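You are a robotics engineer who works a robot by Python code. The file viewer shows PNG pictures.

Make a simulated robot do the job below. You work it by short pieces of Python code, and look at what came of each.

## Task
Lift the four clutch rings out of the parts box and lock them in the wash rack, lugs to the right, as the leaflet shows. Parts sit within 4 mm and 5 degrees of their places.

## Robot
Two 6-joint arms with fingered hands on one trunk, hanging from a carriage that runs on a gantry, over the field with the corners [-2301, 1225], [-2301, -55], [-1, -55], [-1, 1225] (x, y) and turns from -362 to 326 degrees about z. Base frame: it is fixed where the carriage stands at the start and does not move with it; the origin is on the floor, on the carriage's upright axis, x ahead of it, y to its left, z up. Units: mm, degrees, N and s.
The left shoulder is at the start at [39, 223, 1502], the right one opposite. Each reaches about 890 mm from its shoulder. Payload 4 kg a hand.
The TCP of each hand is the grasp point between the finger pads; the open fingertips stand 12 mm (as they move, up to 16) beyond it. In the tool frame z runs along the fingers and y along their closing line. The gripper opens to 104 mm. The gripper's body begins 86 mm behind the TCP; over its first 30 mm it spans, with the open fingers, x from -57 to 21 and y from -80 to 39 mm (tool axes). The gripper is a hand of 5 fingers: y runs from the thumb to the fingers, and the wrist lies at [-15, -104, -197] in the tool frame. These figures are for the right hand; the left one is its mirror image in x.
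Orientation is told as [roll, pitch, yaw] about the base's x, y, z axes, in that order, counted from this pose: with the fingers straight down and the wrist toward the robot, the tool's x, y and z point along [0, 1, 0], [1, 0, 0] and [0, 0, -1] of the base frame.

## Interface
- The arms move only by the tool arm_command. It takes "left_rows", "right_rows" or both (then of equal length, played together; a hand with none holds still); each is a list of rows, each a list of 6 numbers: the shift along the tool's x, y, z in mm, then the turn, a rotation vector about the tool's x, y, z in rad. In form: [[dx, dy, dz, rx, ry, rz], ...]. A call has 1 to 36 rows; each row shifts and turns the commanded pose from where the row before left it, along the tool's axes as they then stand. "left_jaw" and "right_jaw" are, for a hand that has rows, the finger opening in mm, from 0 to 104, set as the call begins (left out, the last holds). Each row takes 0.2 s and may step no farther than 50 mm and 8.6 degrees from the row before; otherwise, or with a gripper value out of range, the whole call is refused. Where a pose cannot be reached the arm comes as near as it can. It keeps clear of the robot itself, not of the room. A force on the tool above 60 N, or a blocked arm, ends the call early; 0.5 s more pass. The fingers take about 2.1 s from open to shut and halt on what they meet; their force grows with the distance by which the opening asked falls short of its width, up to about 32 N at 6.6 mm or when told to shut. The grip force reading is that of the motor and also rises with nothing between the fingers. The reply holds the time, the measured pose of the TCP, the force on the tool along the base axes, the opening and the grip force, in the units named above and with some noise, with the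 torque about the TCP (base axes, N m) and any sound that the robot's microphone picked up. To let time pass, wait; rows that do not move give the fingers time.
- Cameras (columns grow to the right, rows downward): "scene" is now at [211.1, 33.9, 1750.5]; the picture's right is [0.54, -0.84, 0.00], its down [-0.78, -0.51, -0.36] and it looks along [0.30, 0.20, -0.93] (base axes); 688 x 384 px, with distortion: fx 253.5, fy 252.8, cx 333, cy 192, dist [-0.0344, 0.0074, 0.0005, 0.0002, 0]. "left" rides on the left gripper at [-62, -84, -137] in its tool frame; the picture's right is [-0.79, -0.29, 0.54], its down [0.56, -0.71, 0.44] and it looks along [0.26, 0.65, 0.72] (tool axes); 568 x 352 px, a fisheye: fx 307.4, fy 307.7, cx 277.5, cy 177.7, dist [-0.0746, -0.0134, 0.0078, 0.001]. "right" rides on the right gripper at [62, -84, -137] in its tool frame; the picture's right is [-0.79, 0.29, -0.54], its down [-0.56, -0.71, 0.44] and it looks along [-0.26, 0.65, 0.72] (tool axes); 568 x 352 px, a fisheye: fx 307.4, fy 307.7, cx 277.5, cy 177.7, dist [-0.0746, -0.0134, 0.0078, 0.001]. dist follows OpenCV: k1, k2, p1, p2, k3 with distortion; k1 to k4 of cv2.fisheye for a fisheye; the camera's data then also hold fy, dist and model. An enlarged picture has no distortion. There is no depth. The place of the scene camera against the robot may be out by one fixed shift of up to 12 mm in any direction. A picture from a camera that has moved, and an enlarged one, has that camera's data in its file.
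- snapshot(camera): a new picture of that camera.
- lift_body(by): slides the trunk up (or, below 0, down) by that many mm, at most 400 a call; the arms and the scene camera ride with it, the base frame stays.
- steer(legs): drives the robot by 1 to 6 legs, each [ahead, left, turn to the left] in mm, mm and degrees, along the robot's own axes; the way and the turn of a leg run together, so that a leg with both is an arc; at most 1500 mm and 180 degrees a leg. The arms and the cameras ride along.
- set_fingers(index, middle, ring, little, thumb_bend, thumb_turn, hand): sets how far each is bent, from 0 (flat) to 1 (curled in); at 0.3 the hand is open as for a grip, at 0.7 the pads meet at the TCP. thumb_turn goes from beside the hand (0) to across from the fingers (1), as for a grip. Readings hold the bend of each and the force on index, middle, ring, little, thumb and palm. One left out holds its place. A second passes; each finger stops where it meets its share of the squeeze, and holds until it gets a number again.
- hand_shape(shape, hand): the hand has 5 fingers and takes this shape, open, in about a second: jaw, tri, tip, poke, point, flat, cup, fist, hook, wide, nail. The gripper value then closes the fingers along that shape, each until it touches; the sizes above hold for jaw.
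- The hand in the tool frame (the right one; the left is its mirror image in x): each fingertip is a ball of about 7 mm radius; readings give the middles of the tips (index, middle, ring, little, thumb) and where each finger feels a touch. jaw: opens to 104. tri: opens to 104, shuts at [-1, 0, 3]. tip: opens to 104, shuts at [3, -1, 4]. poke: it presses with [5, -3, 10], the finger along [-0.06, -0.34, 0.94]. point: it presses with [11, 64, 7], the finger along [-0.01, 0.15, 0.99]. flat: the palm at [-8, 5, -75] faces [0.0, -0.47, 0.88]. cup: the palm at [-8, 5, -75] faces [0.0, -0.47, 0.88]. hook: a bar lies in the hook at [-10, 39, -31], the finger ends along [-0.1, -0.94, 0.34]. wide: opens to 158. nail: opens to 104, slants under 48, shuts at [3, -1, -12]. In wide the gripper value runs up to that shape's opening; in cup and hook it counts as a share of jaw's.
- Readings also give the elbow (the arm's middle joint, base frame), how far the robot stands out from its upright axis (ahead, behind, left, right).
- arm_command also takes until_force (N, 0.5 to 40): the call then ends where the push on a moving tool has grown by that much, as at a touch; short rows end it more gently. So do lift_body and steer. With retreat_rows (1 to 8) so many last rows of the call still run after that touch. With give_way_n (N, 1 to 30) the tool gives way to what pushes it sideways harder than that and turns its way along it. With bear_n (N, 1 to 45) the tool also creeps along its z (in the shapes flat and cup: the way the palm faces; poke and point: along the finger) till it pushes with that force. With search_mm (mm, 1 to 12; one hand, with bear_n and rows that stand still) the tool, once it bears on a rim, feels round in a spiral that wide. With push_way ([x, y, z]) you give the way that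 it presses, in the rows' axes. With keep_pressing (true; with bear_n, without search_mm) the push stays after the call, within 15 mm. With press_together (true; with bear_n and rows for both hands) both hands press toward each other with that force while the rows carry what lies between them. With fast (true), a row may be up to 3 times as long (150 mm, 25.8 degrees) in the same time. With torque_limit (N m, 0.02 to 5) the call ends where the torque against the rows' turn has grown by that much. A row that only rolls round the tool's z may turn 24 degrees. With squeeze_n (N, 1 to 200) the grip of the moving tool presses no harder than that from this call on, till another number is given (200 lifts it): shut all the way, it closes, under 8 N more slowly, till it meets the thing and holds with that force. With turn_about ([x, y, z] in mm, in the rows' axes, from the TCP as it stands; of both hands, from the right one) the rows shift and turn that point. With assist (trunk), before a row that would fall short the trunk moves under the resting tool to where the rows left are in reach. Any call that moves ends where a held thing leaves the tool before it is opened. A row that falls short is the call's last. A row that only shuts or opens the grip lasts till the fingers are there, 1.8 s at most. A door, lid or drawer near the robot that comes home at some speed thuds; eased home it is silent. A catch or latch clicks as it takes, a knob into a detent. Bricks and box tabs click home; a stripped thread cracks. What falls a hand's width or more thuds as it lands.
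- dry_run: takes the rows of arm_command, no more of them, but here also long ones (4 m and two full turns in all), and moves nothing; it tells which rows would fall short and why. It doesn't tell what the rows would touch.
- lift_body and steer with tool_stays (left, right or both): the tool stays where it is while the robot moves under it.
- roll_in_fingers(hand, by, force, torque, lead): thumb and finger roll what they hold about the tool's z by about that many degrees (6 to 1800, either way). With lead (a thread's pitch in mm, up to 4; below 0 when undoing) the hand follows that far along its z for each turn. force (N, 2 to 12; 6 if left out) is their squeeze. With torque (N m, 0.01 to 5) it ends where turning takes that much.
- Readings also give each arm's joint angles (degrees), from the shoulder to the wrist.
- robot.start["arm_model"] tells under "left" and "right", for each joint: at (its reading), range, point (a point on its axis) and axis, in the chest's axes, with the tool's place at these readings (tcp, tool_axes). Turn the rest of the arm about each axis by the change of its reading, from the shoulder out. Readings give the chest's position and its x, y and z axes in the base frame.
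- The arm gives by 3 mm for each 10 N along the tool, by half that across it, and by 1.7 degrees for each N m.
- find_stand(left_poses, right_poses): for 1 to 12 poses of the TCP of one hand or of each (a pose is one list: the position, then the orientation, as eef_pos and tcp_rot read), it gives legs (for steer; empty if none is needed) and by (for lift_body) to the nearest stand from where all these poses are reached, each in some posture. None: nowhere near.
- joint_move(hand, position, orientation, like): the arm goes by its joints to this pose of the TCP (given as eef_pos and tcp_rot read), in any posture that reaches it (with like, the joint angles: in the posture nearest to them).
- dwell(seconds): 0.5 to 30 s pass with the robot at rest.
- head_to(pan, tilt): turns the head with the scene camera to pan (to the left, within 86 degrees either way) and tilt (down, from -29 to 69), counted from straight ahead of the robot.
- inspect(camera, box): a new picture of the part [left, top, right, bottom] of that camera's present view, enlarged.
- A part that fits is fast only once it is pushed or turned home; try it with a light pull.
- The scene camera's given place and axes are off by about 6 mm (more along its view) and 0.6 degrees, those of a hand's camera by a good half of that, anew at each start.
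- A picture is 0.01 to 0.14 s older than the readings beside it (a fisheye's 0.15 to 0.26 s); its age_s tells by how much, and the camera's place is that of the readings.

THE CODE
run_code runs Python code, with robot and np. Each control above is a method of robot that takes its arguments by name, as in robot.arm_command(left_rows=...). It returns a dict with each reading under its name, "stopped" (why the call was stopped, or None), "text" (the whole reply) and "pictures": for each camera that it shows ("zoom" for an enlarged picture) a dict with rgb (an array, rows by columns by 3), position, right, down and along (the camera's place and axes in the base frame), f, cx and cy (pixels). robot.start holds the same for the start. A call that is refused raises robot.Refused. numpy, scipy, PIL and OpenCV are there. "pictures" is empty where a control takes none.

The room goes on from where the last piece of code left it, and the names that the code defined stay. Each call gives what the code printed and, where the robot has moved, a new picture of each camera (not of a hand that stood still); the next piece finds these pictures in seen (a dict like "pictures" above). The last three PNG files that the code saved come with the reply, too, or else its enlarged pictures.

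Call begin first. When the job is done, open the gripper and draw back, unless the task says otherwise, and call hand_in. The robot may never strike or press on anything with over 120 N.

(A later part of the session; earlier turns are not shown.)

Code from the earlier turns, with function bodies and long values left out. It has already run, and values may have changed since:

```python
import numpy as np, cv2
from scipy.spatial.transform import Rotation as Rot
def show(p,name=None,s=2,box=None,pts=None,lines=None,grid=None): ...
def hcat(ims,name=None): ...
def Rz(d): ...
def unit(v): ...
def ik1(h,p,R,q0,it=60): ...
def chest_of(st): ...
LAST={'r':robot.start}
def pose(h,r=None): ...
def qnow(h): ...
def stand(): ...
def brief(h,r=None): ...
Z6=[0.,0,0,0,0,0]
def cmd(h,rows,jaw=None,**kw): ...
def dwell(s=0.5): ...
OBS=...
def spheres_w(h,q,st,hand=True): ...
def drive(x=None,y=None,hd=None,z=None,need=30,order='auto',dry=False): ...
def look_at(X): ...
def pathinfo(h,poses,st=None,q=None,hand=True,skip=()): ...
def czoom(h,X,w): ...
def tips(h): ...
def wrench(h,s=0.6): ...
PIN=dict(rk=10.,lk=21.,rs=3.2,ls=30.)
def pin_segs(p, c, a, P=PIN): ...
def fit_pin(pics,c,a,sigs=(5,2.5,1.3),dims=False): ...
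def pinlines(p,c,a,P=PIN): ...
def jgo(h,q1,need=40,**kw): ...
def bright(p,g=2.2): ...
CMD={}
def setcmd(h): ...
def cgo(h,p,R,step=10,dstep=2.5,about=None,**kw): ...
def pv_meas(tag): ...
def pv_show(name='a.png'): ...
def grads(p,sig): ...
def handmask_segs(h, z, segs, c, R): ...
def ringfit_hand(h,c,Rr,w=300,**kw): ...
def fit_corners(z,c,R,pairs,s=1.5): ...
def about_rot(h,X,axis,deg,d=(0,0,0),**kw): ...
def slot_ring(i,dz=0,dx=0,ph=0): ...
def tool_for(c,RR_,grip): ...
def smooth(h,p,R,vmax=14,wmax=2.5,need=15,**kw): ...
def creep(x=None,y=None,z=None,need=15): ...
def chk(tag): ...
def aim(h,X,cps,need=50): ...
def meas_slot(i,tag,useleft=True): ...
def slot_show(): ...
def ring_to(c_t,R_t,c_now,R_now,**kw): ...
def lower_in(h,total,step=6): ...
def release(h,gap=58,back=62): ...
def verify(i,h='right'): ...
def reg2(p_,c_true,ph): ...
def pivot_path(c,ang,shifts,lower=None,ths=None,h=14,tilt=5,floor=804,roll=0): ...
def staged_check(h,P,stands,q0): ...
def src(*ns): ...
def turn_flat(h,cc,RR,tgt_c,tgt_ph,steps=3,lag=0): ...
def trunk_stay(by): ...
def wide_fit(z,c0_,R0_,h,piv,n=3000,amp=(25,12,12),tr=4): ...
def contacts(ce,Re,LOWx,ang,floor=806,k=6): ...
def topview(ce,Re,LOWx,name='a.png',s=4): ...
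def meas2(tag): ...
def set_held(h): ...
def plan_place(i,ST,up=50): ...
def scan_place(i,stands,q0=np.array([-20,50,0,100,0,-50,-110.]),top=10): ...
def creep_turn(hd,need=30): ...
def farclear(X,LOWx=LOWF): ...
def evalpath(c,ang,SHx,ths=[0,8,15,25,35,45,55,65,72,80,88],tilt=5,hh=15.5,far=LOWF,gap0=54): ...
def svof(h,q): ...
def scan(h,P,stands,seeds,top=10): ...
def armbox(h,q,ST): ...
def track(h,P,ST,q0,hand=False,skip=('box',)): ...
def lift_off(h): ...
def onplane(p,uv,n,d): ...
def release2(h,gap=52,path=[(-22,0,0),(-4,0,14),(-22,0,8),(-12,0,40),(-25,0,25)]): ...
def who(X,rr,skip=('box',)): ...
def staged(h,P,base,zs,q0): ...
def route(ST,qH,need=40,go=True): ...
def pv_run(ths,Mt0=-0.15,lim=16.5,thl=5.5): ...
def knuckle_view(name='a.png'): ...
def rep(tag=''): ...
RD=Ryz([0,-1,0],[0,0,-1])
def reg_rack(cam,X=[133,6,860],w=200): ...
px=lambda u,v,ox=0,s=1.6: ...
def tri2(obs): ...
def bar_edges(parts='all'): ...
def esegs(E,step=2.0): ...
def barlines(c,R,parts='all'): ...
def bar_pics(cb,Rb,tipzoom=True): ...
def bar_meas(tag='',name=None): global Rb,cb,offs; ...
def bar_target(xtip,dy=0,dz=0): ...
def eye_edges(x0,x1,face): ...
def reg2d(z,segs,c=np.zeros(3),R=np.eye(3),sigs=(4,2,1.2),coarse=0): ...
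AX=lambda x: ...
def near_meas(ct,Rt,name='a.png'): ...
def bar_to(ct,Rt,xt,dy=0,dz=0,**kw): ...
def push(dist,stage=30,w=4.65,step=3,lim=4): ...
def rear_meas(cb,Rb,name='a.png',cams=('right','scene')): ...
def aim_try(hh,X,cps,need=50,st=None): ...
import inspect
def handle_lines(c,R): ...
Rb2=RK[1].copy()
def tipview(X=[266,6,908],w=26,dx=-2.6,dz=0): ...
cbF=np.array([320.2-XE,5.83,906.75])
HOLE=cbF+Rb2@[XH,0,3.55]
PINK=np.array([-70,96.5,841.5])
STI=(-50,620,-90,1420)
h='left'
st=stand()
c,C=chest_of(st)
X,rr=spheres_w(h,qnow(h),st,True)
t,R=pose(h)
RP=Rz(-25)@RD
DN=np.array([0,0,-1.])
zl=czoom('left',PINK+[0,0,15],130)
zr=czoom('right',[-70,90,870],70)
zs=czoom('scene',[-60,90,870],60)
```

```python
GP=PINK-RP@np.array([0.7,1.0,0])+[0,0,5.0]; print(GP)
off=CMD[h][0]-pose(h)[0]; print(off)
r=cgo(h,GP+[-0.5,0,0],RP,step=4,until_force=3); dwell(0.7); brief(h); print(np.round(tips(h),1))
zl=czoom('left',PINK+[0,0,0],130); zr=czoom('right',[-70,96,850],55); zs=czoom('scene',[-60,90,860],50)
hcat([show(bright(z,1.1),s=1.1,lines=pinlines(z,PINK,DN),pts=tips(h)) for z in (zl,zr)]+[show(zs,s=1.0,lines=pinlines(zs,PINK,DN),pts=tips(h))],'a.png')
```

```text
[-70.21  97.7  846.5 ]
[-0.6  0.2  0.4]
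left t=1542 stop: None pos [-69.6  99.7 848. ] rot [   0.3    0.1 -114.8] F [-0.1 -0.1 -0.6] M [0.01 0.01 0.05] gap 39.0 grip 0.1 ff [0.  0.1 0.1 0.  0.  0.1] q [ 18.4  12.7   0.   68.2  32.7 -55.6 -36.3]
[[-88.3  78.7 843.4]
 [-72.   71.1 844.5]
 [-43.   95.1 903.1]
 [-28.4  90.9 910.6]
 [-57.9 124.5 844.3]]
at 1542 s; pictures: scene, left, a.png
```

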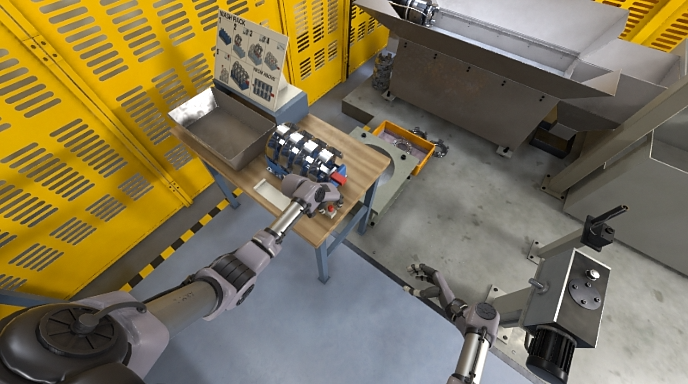

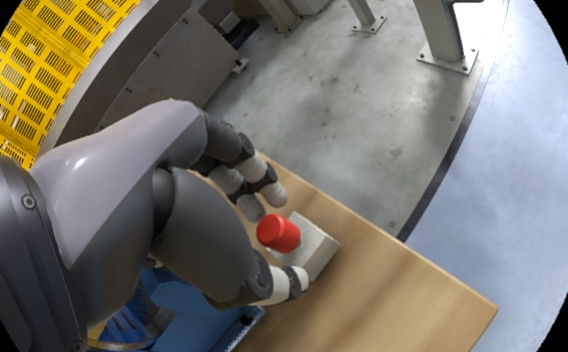

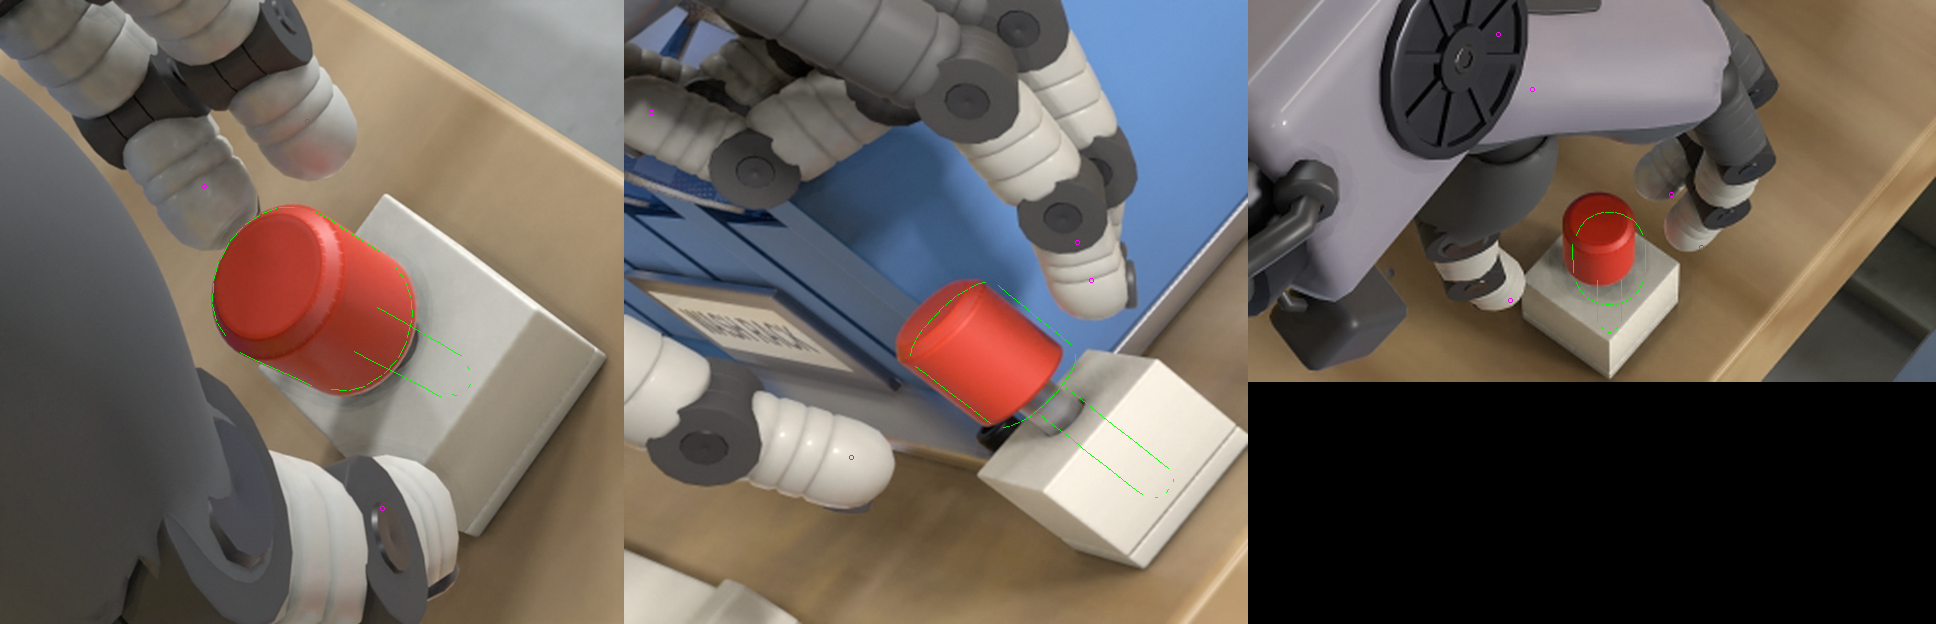

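```python
cgo(h,CMD[h][0]+[-0.5,-1.7,-0.6],RP); r=cmd(h,[Z6]*4,jaw=27); dwell(0.6); brief(h)
r=cmd(h,[Z6]*8,jaw=0,squeeze_n=6); F,M,R=wrench(h); brief(h); print(F,M,LAST['r']['left_fingertips'])
r=cmd(h,[Z6]*4,jaw=0,squeeze_n=11); F,M,R=wrench(h); brief(h); print(F,M,LAST['r']['left_fingertips'])
zl=czoom('left',PINK+[0,0,0],130); zr=czoom('right',[-70,96,850],55); zs=czoom('scene',[-60,90,860],50)
hcat([show(bright(z,1.1),s=1.1,lines=pinlines(z,PINK,DN),pts=tips(h)) for z in (zl,zr)]+[show(zs,s=1.0,lines=pinlines(zs,PINK,DN),pts=tips(h))],'a.png')
```

```text
left t=1545 stop: None pos [-69.6  96.2 845.7] rot [   0.3    0.1 -114.8] F [0.1 0.  0.2] M [ 0.    0.01 -0.02] gap 27.0 grip 0.0 ff [0. 0. 0. 0. 0. 0.] q [ 18.9  12.5   0.   67.4  32.6 -55.3 -36.6]
left t=1548 stop: None pos [-69.9  96.  845.7] rot [   0.2    0.1 -114.8] F [-0.8 -0.4  0.1] M [-0.03  0.    0.01] gap 10.7 grip 6.0 ff [4.8 2.5 0.  0.1 6.4 0. ] q [ 18.9  12.5   0.   67.4  32.7 -55.3 -36.6]
[-0.56 -0.07 -0.09] [-0.03  0.    0.01] [[-6.9, 12.4, 4.7], [9.7, 11.3, 4.2], [27.0, -4.8, -65.1], [43.3, -7.1, -70.3], [0.7, -15.8, 3.0]]
left t=1549 stop: None pos [-70.   96.  845.6] rot [   0.2    0.1 -114.8] F [-1.  -1.8 -0.9] M [-0.01  0.    0.02] gap 10.4 grip 10.8 ff [ 7.5  4.7  0.1  0.1 10.8  0.1] q [ 18.9  12.5   0.   67.4  32.7 -55.3 -36.6]
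[-0.87 -0.47 -0.12] [-0.01  0.    0.02] [[-7.6, 11.7, 4.6], [9.7, 11.3, 4.2], [26.9, -4.5, -64.9], [43.3, -7.1, -70.3], [1.3, -15.7, 3.5]]
at 1549 s; pictures: scene, left, a.png
```

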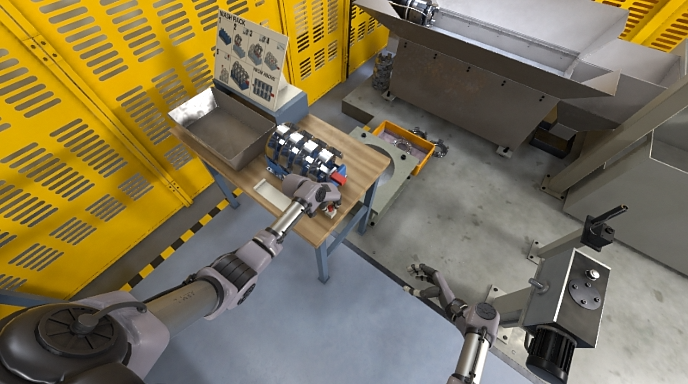

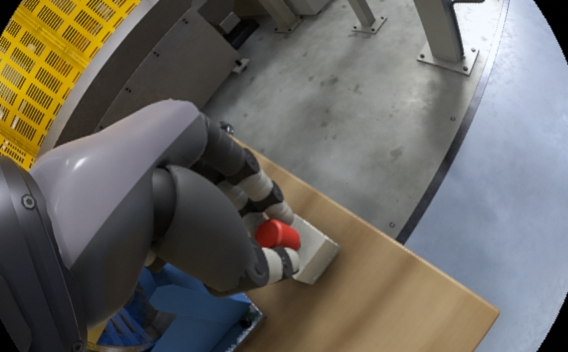

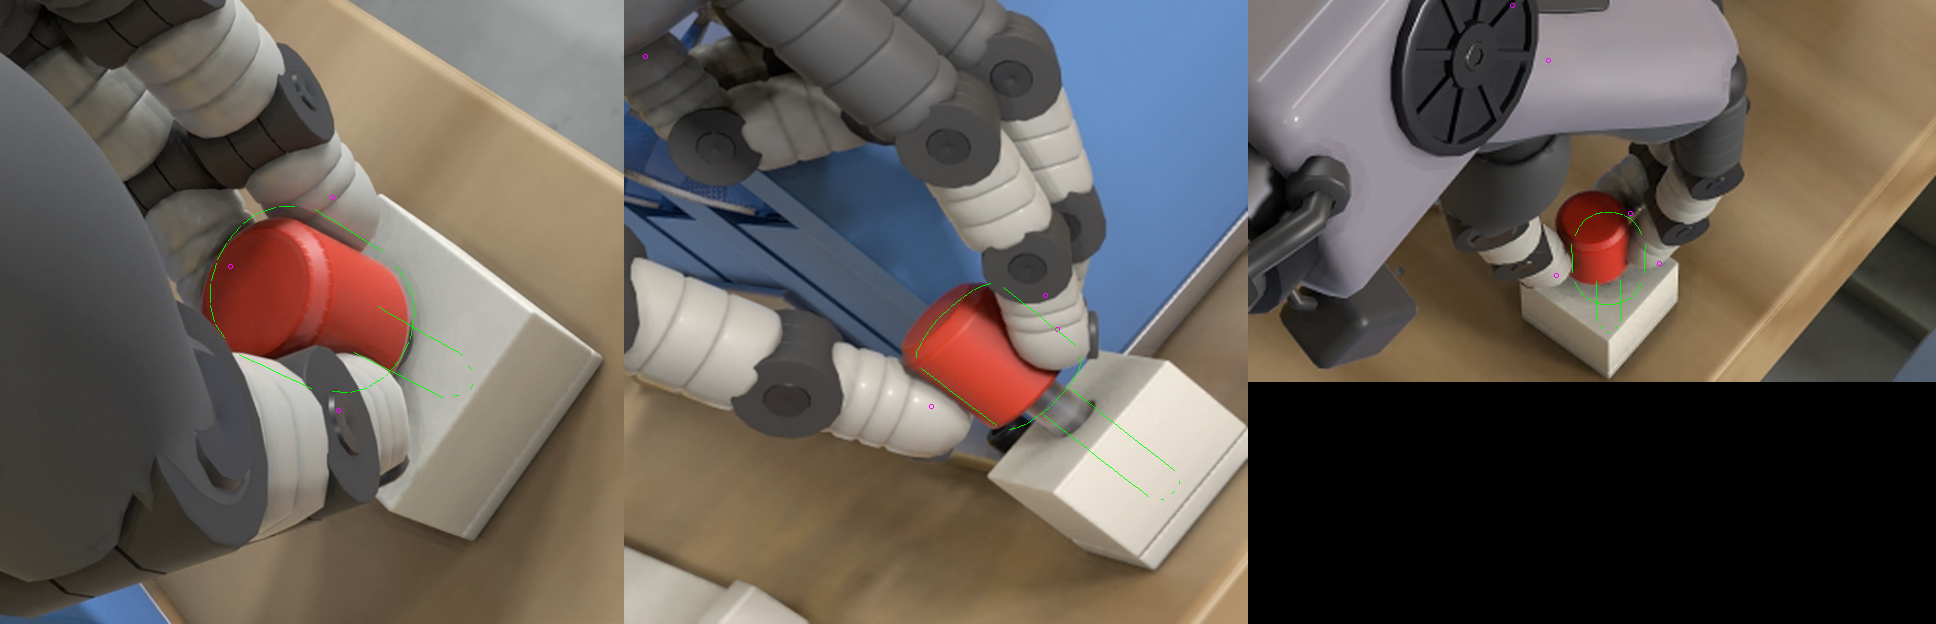

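```python
r=cgo(h,CMD[h][0]+[-0.5,-0.2,10],RP,step=2,until_force=4); F,M,R=wrench(h); brief(h); print(F)
if not r['stopped']:
    r=cgo(h,CMD[h][0]+[0,0,45],RP,step=4,until_force=4); F,M,R=wrench(h,0.8); brief(h); print(F)
t,R=pose(h); kc=t+R@np.array([1.0,-0.5,4.0])
zl=czoom('left',kc+[0,0,-12],100); zr=czoom('right',kc+[0,0,-10],45); zs=czoom('scene',kc,50)
hcat([show(bright(z,1.1),s=1.1,lines=pinlines(z,kc,DN),pts=tips(h)) for z in (zl,zr)]+[show(zs,s=1.0,lines=pinlines(zs,kc,DN),pts=tips(h))],'a.png')
```

```text
left t=1552 stop: None pos [-71.3  95.6 856.4] rot [   0.3    0.1 -114.8] F [0.7 0.1 0.3] M [ 0.03 -0.01 -0.02] gap 10.4 grip 10.8 ff [ 7.2  4.5  0.   0.1 10.9  0. ] q [ 18.4  12.7   0.   69.9  32.2 -57.  -35.3]
[-0.15 -0.2   0.1 ]
left t=1555 stop: None pos [-71.1  96.  901.6] rot [   0.3    0.1 -114.8] F [0.7 0.4 0.7] M [-0.02  0.01 -0.02] gap 9.9 grip 10.8 ff [ 7.3  4.4  0.   0.  10.9  0. ] q [ 17.1  13.9   0.   79.6  30.9 -64.1 -30.2]
[-0.19  0.07 -0.51]
at 1555 s; pictures: scene, left, a.png
```

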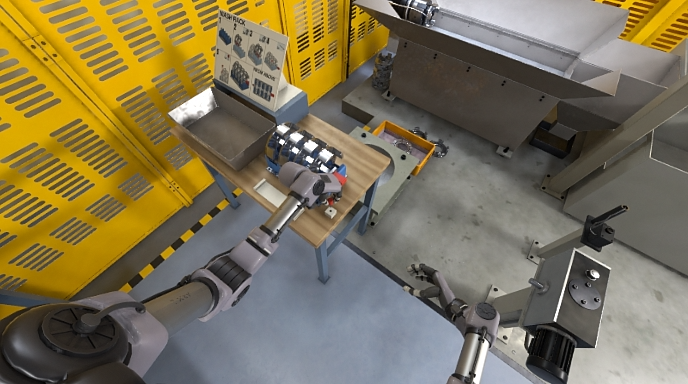

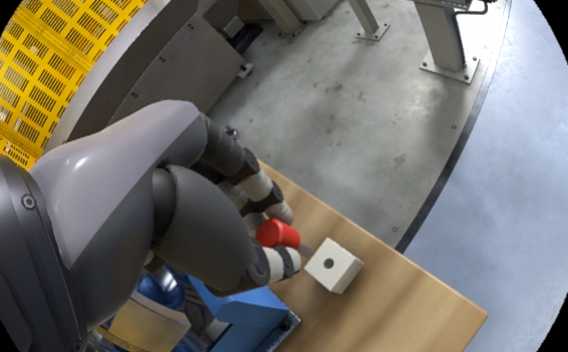

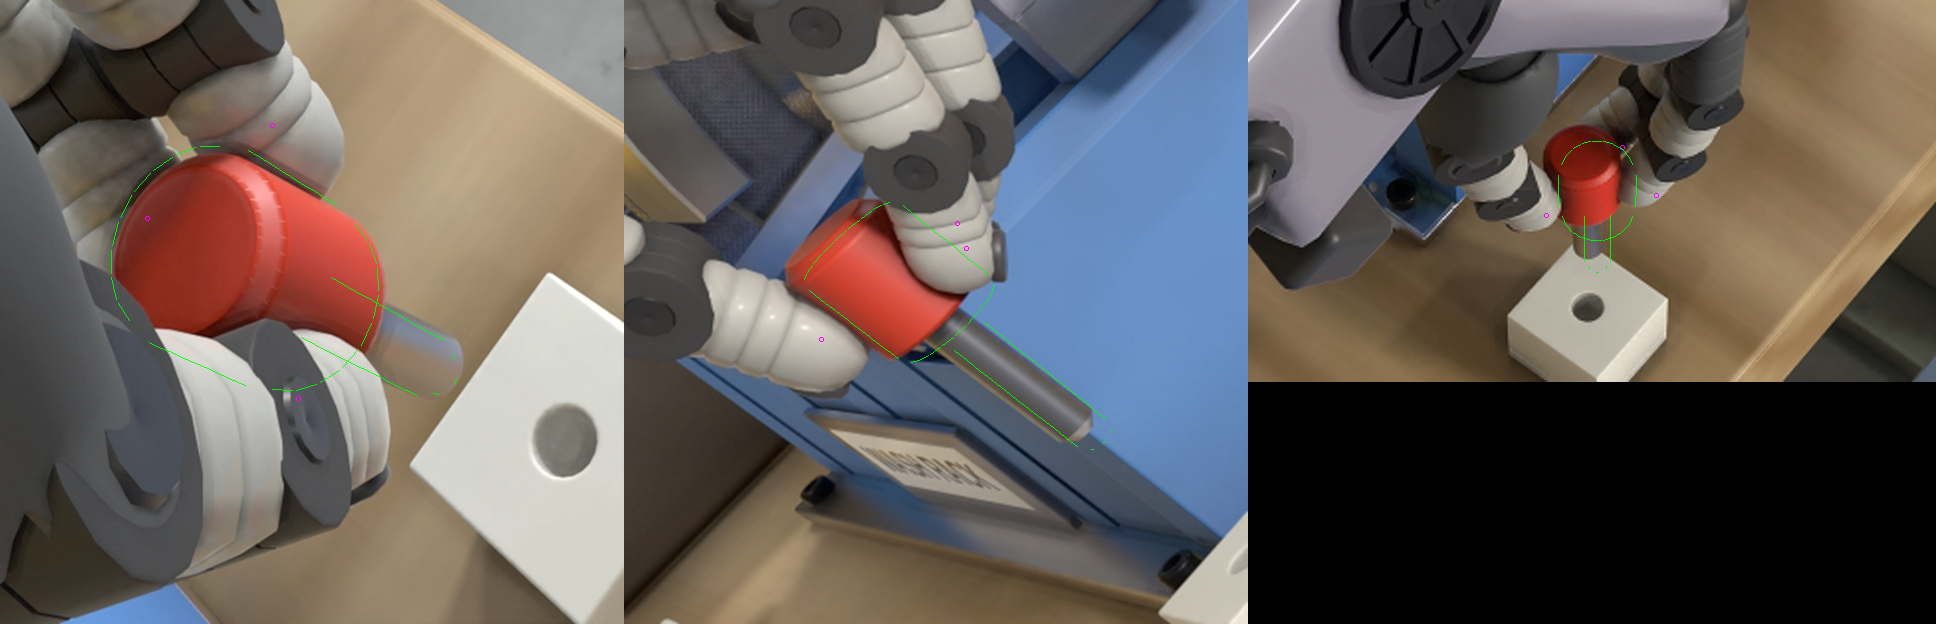

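```python
zr_=dict(zr,position=zr['position']+[0,-0.8,-2.3])
c_,a_,P_,s_=fit_pin([zl,zr_],kc,DN,sigs=(5,2.5,1.3),dims=True)
KT=R.T@(c_-t); AT=R.T@a_; print(KT.round(1),np.degrees(AT[:2]).round(1),{k:round(float(v),1) for k,v in P_.items()},round(s_,2))
TIPT=KT+AT*(P_['lk']/2+P_['ls']); print('tip in tool',TIPT.round(1))
hcat([show(bright(z,1.2),s=1.6,lines=pinlines(z,c_,a_,P_)) for z in (zl,zr_)],'a.png')
ZL_ref=zl; T_ref=(t,R)
```

```text
[ 0.8 -1.6  3.5] [-0.6  1.9] {'rk': 9.9, 'lk': 21.2, 'rs': 4.0, 'ls': 29.2} 0.86
tip in tool [ 0.4 -0.2 43.3]
at 1555 s; pictures: a.png
```

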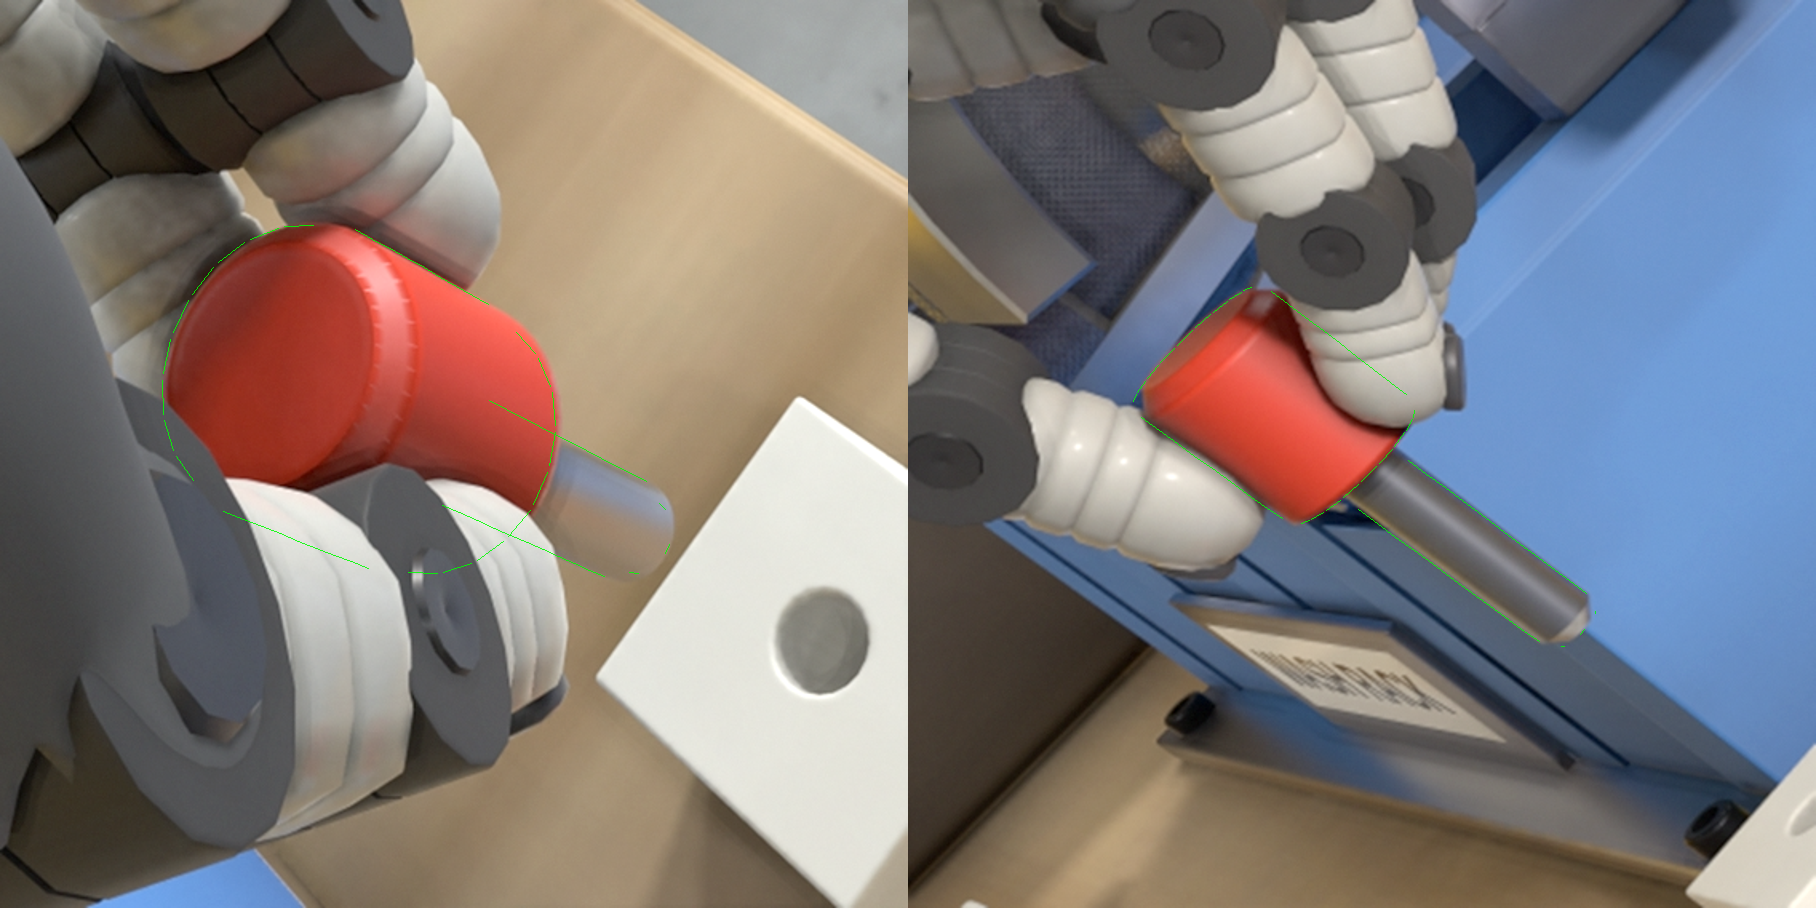

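```python
OBS['pin']=([-90,78,800],[-54,113,825])
r=cgo(h,[-74,112,985],RP,step=8,until_force=4); brief(h)
smooth(h,[-78,175,1075],RD,vmax=14,wmax=3,need=12); brief(h)
jgo('right',[6,24,0,100,15,-70,25],need=100)
drive(*STI,dry=True)
```

```text
left t=1559 stop: None pos [-72.9 111.5 984.9] rot [  -0.2    0.2 -114.9] F [ 0.1 -0.2  0.1] M [ 0.02  0.01 -0.03] gap 10.4 grip 7.5 ff [ 7.   5.2  0.   0.1 11.2  0. ] q [ 15.3  17.3   0.   96.2  31.7 -77.  -21.5]
   > left joints allow a turn about the tool's z of: [110.0, -160.0]
path {'q': array([  8.6,  14.6,   0. , 121.6,  12.6, -92.3,   7.8]), 'mm': 22, 'cl': 42, 'sv': 68}
left t=1563 stop: None pos [ -76.8  175.2 1074.6] rot [  0.2   0.  -90.1] F [ 0.8 -0.6 -0.5] M [ 0.01  0.03 -0.01] gap 9.3 grip 9.3 ff [6.3 3.1 0.  0.  8.4 0.1] q [  8.6  14.7   0.  121.6  12.6 -92.4   7.7]
   > left joints allow a turn about the tool's z of: [90.0, -90.0]
jgo clear 253
right t=1566 stop: None pos [-814.   147.   979.2] rot [   5.3    0.6 -108.5] F [ 0.1 -0.7 -0.1] M [-0.01 -0.02 -0.03] gap 48.5 grip 0.1 ff [0.  0.1 0.  0.  0.1 0. ] q [  6.2  23.7   0.   99.9  14.9 -69.8  24.5]
   > right joints allow a turn about the tool's z of: [110.0, -130.0]
drive clearance 60
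at 1566 s; pictures: scene, right, left
```

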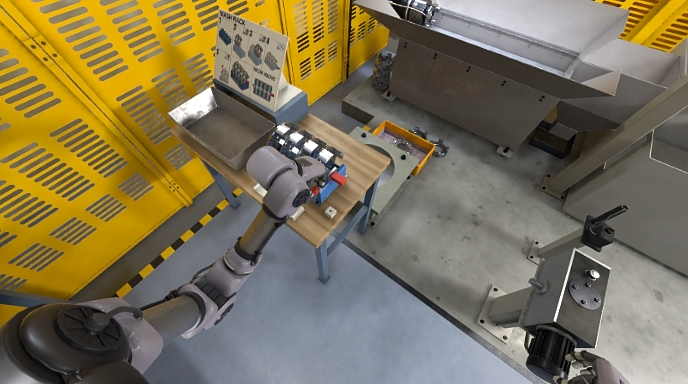

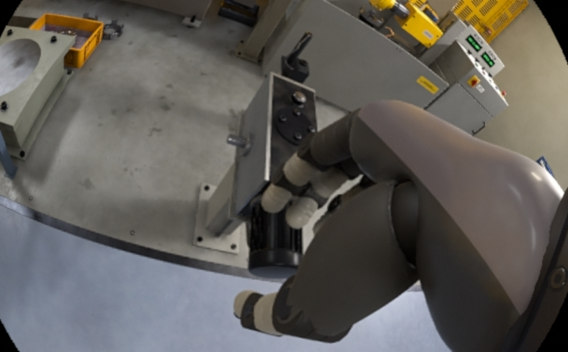

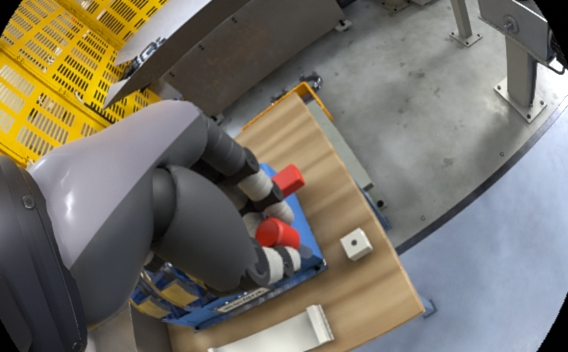

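```python
drive(*STI,need=45); setcmd('left'); setcmd('right'); look_at(HOLE); dwell(0.8); brief(h); print(LAST['r']['left_fingertips'])
t,R=pose(h); zl=czoom('left',t+R@(KT+[0,0,12]),100)
c2_,a2_,P2_,s2_=fit_pin([zl],t+R@KT,R@AT,sigs=(2.5,1.3)); print((R.T@(c2_-t)).round(1),np.degrees((R.T@a2_)[:2]).round(1),s2_)
hcat([show(bright(zl,1.2),s=1.6,lines=pinlines(zl,t+R@KT,R@AT,P_))],'a.png')
```

```text
drive clearance 60
stand [ -48.6   620.    -90.32 1420.  ]
left t=1570 stop: None pos [ 272.4  130.6 1075.1] rot [  0.2   0.  -90.2] F [-0.1  0.7 -1. ] M [-0.01 -0.03  0.01] gap 10.7 grip 9.7 ff [ 7.   4.3  0.   0.1 10.1  0. ] q [  8.6  14.5   0.  121.6  12.5 -92.5   7.7]
[[-6.7, 12.7, 4.7], [9.7, 11.3, 4.2], [26.9, -4.5, -64.9], [42.4, -7.4, -71.2], [0.1, -15.0, 3.5]]
[ 0.6 -1.6  2.9] [-1.5  1.6] 0.7652860397184353
at 1570 s; pictures: scene, right, left, a.png
```

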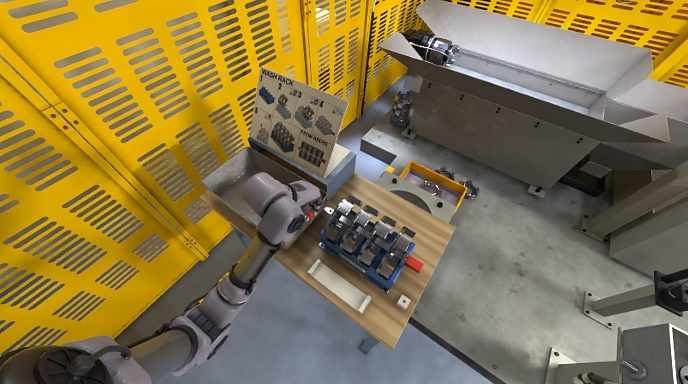

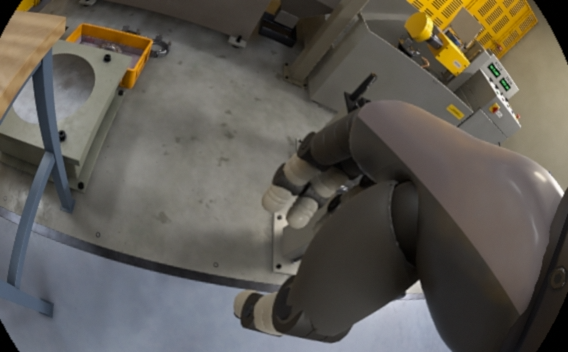

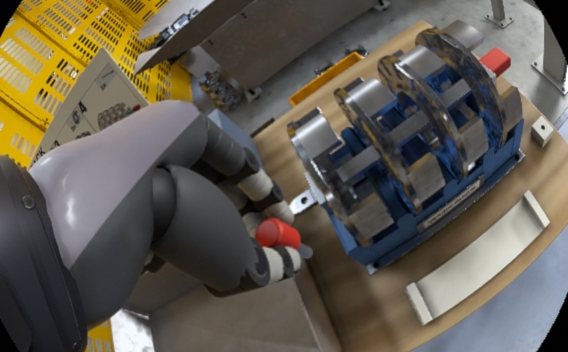

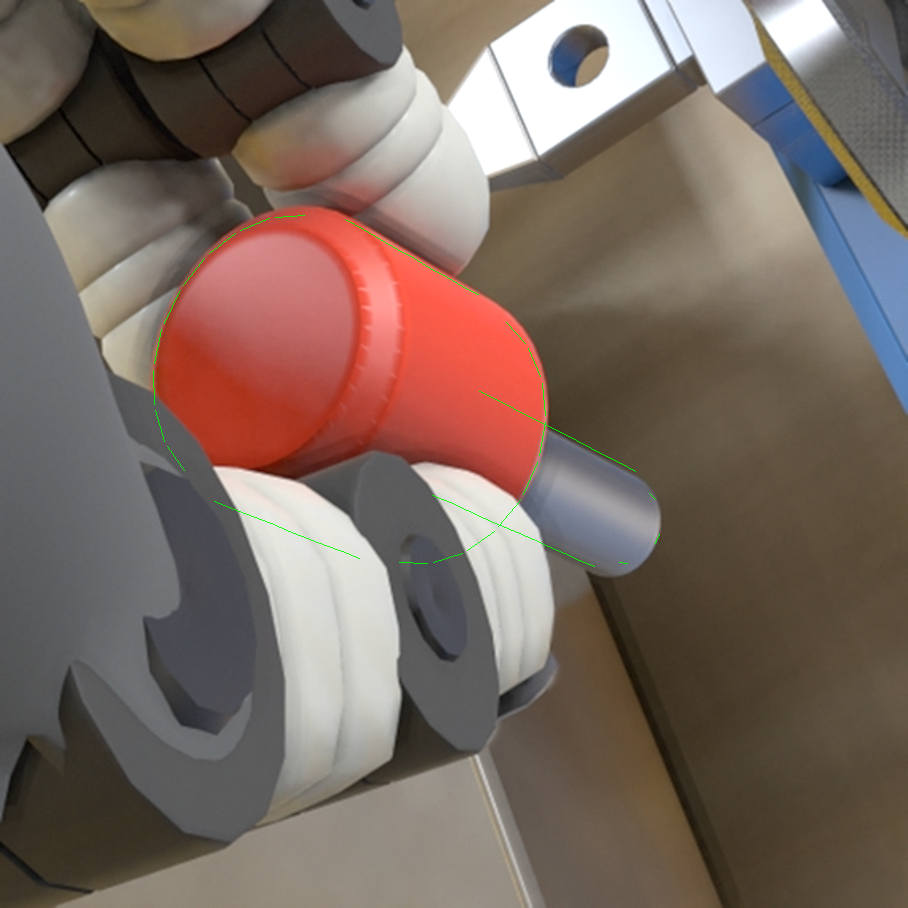

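```python
AT=unit(np.array([np.radians(-0.6),np.radians(1.2),1])); TIPT=np.array([0.4,-0.6,43.3])
RI=RD@Rot.align_vectors([[0,0,1.]],[AT])[0].as_matrix(); print(RI@AT)
TI=HOLE-RI@TIPT; print('TCP with tip at hole top',TI)
smooth(h,[TI[0]+10,30,1062],RI,vmax=14,need=8)
r=cgo(h,TI+[5,0,36],RI,step=5,until_force=3); dwell(0.8); brief(h)
t,R=pose(h)
zl=czoom('left',(HOLE+t+R@TIPT)/2,110); zs=czoom('scene',[285,6,960],70)
hcat([show(bright(zl,1.1),s=1.6,lines=pinlines(zl,t+R@KT,R@AT,P_)+barlines(cbF,Rb2,'tip')),show(bright(zs,1.1),s=1.4)],'a.png')
```

```text
[ 0.  0. -1.]
TCP with tip at hole top [293.45   5.11 953.57]
path {'q': array([ 24.6,  13.9,   0. ,  95.6,  13. , -84.2,   1.3]), 'mm': 24, 'cl': 62, 'sv': 76}
left t=1578 stop: None pos [299.1   5.7 989. ] rot [  0.7   1.2 -89.9] F [ 0.5 -0.9  0.1] M [-0.01 -0.04 -0.03] gap 10.0 grip 9.3 ff [6.8 4.2 0.1 0.  9.6 0. ] q [ 24.9  10.6   0.   82.   10.1 -71.3  -1.3]
at 1578 s; pictures: scene, left, a.png
```

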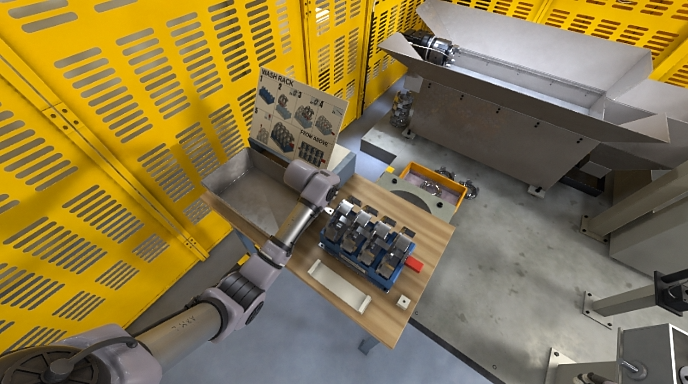

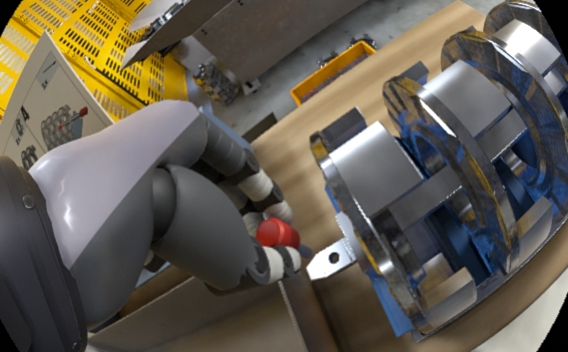

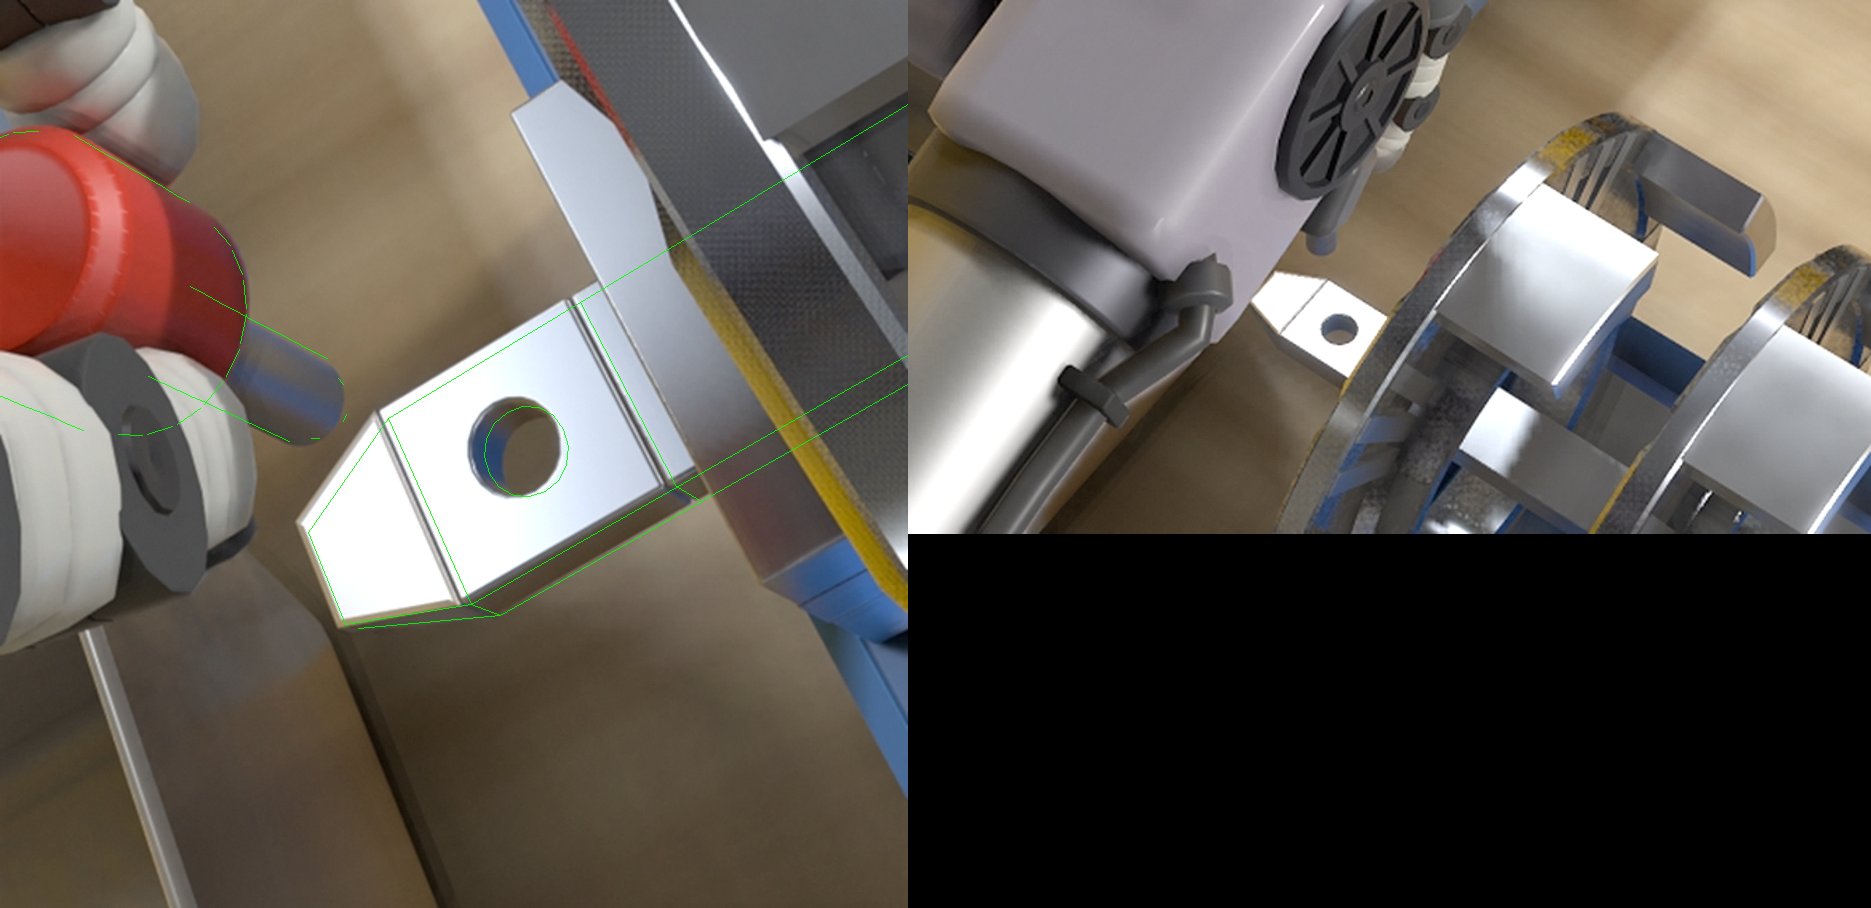

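```python
H1=np.array([294.7,6.1,911.0])
def tipnow():
    t,R=pose(h); return t+R@TIPT
def holeview(Hh,w=60):
    dwell(0.7); t,R=pose(h); tp=tipnow(); print('tip',tp.round(1),'tip-hole',(tp-Hh).round(1))
    zl=czoom('left',(Hh+tp)/2,w); zs=czoom('scene',(Hh+tp)/2,30)
    cbx=cbF+(Hh-HOLE); axl=[np.array([t+R@(KT+AT*10),t+R@(KT+AT*55)])]
    hcat([show(bright(zl,1.1),s=1.6,lines=pinlines(zl,t+R@KT,R@AT,P_)+barlines(cbx,Rb2,'tip'),pts=[tp,Hh,np.r_[tp[:2],Hh[2]]]),show(bright(zs,1.1),s=1.4)],'a.png'); return zl,zs
r=cgo(h,CMD[h][0]+(H1+[0,0,5]-tipnow()),RI,step=3,until_force=2.5); brief(h)
zl,zs=holeview(H1)
```

```text
left t=1580 stop: None pos [294.3   3.5 958.9] rot [  0.7   1.2 -89.9] F [ 0.   0.1 -0.4] M [-0.01  0.    0.02] gap 11.4 grip 10.3 ff [7.2 4.1 0.  0.  9.7 0.1] q [ 24.5   9.4   0.   77.6   9.1 -66.5  -1.9]
   > left joints allow a turn about the tool's z of: [70.0, -110.0]
tip [295.4   5.5 915.6] tip-hole [ 0.7 -0.6  4.6]
at 1581 s; pictures: scene, left, a.png
```

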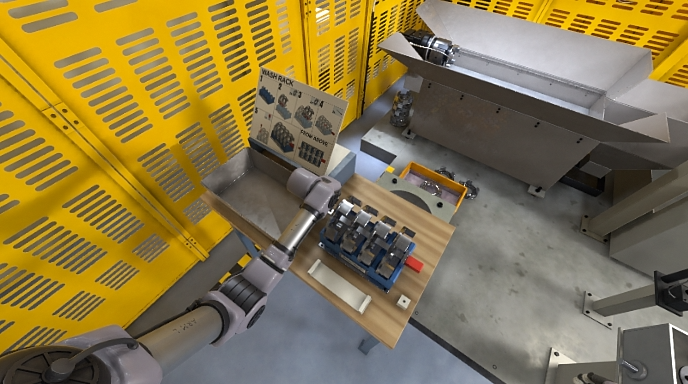

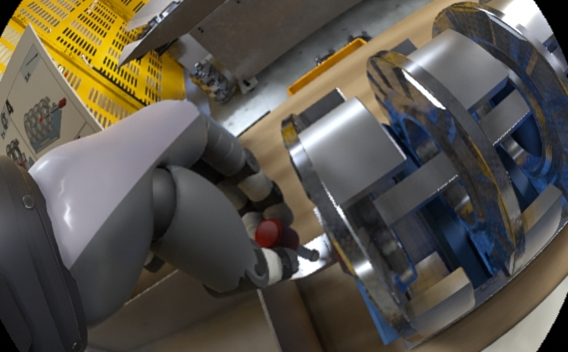

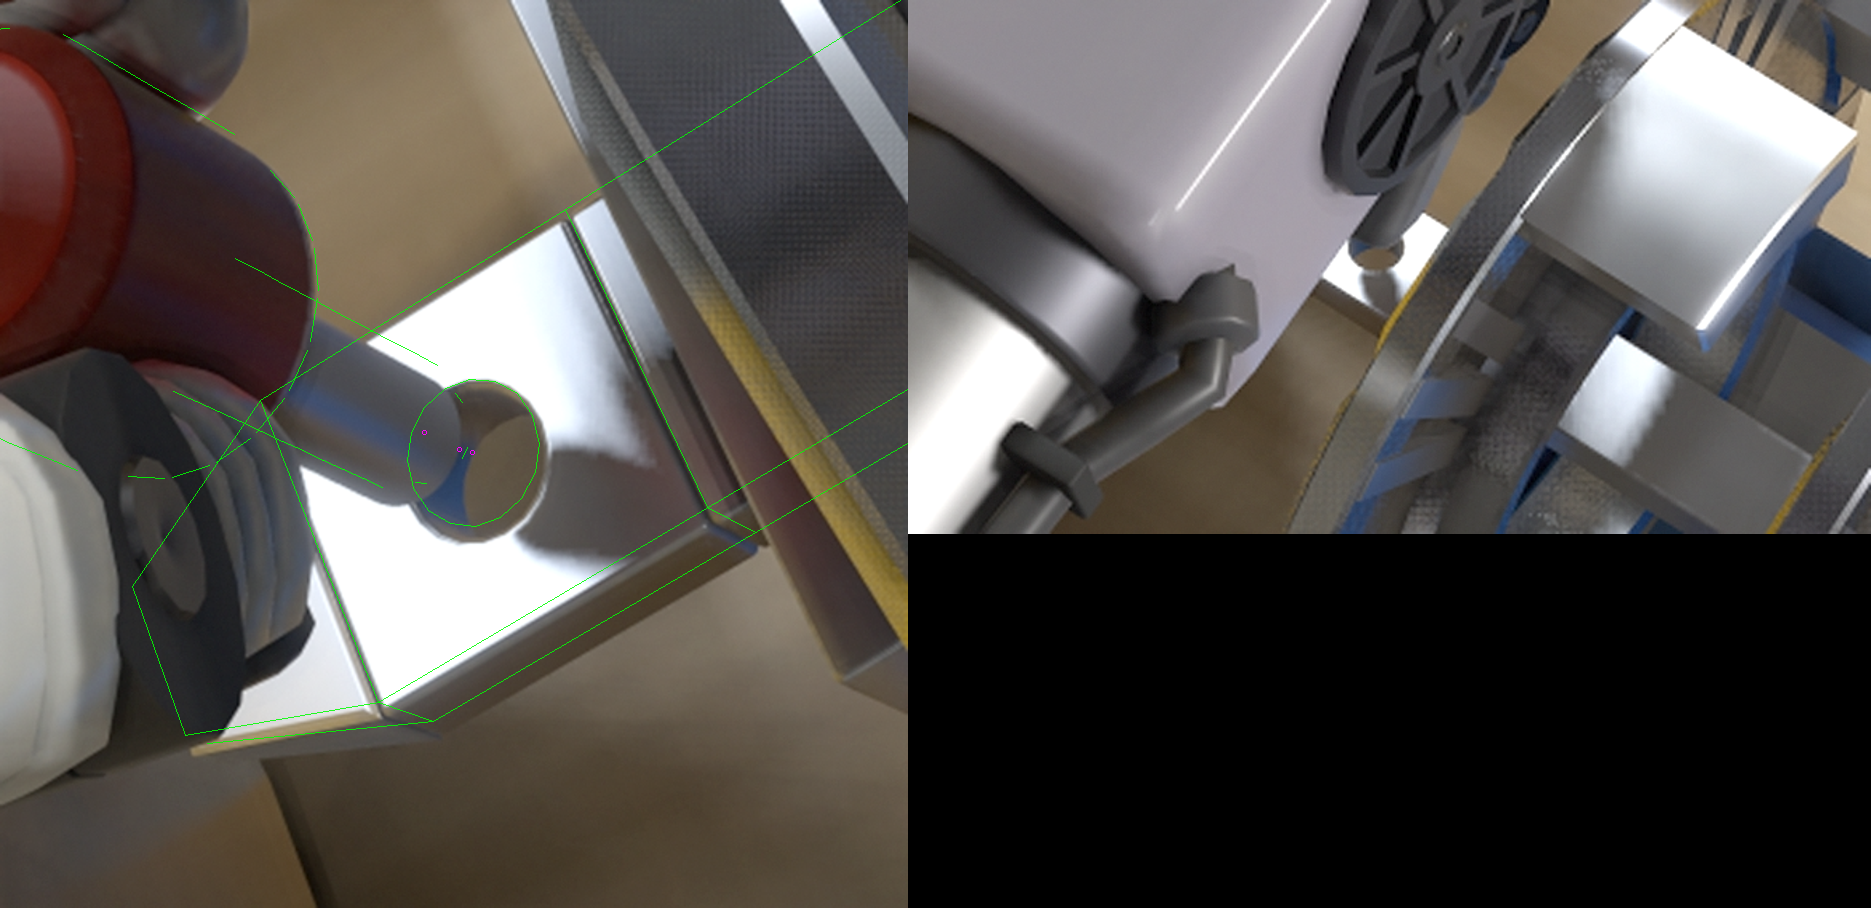

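```python
r=cgo(h,CMD[h][0]+[-0.7,0,-12],RI,step=1,until_force=2.5); F,M,R=wrench(h); brief(h); print(F,r['stopped'])
zl,zs=holeview(H1)
```

```text
left t=1585 stop: None pos [292.5   3.4 948. ] rot [  0.7   1.4 -89.9] F [-0.5  0.   0.1] M [0.   0.01 0.02] gap 10.7 grip 11.5 ff [ 7.8  3.8  0.1  0.1 10.2  0.1] q [ 24.3   9.1   0.   75.6   8.9 -64.3  -2.1]
[ 0.22 -0.03 -0.23] None
tip [293.4   5.1 904.7] tip-hole [-1.3 -1.  -6.3]
at 1586 s; pictures: scene, left, a.png
```

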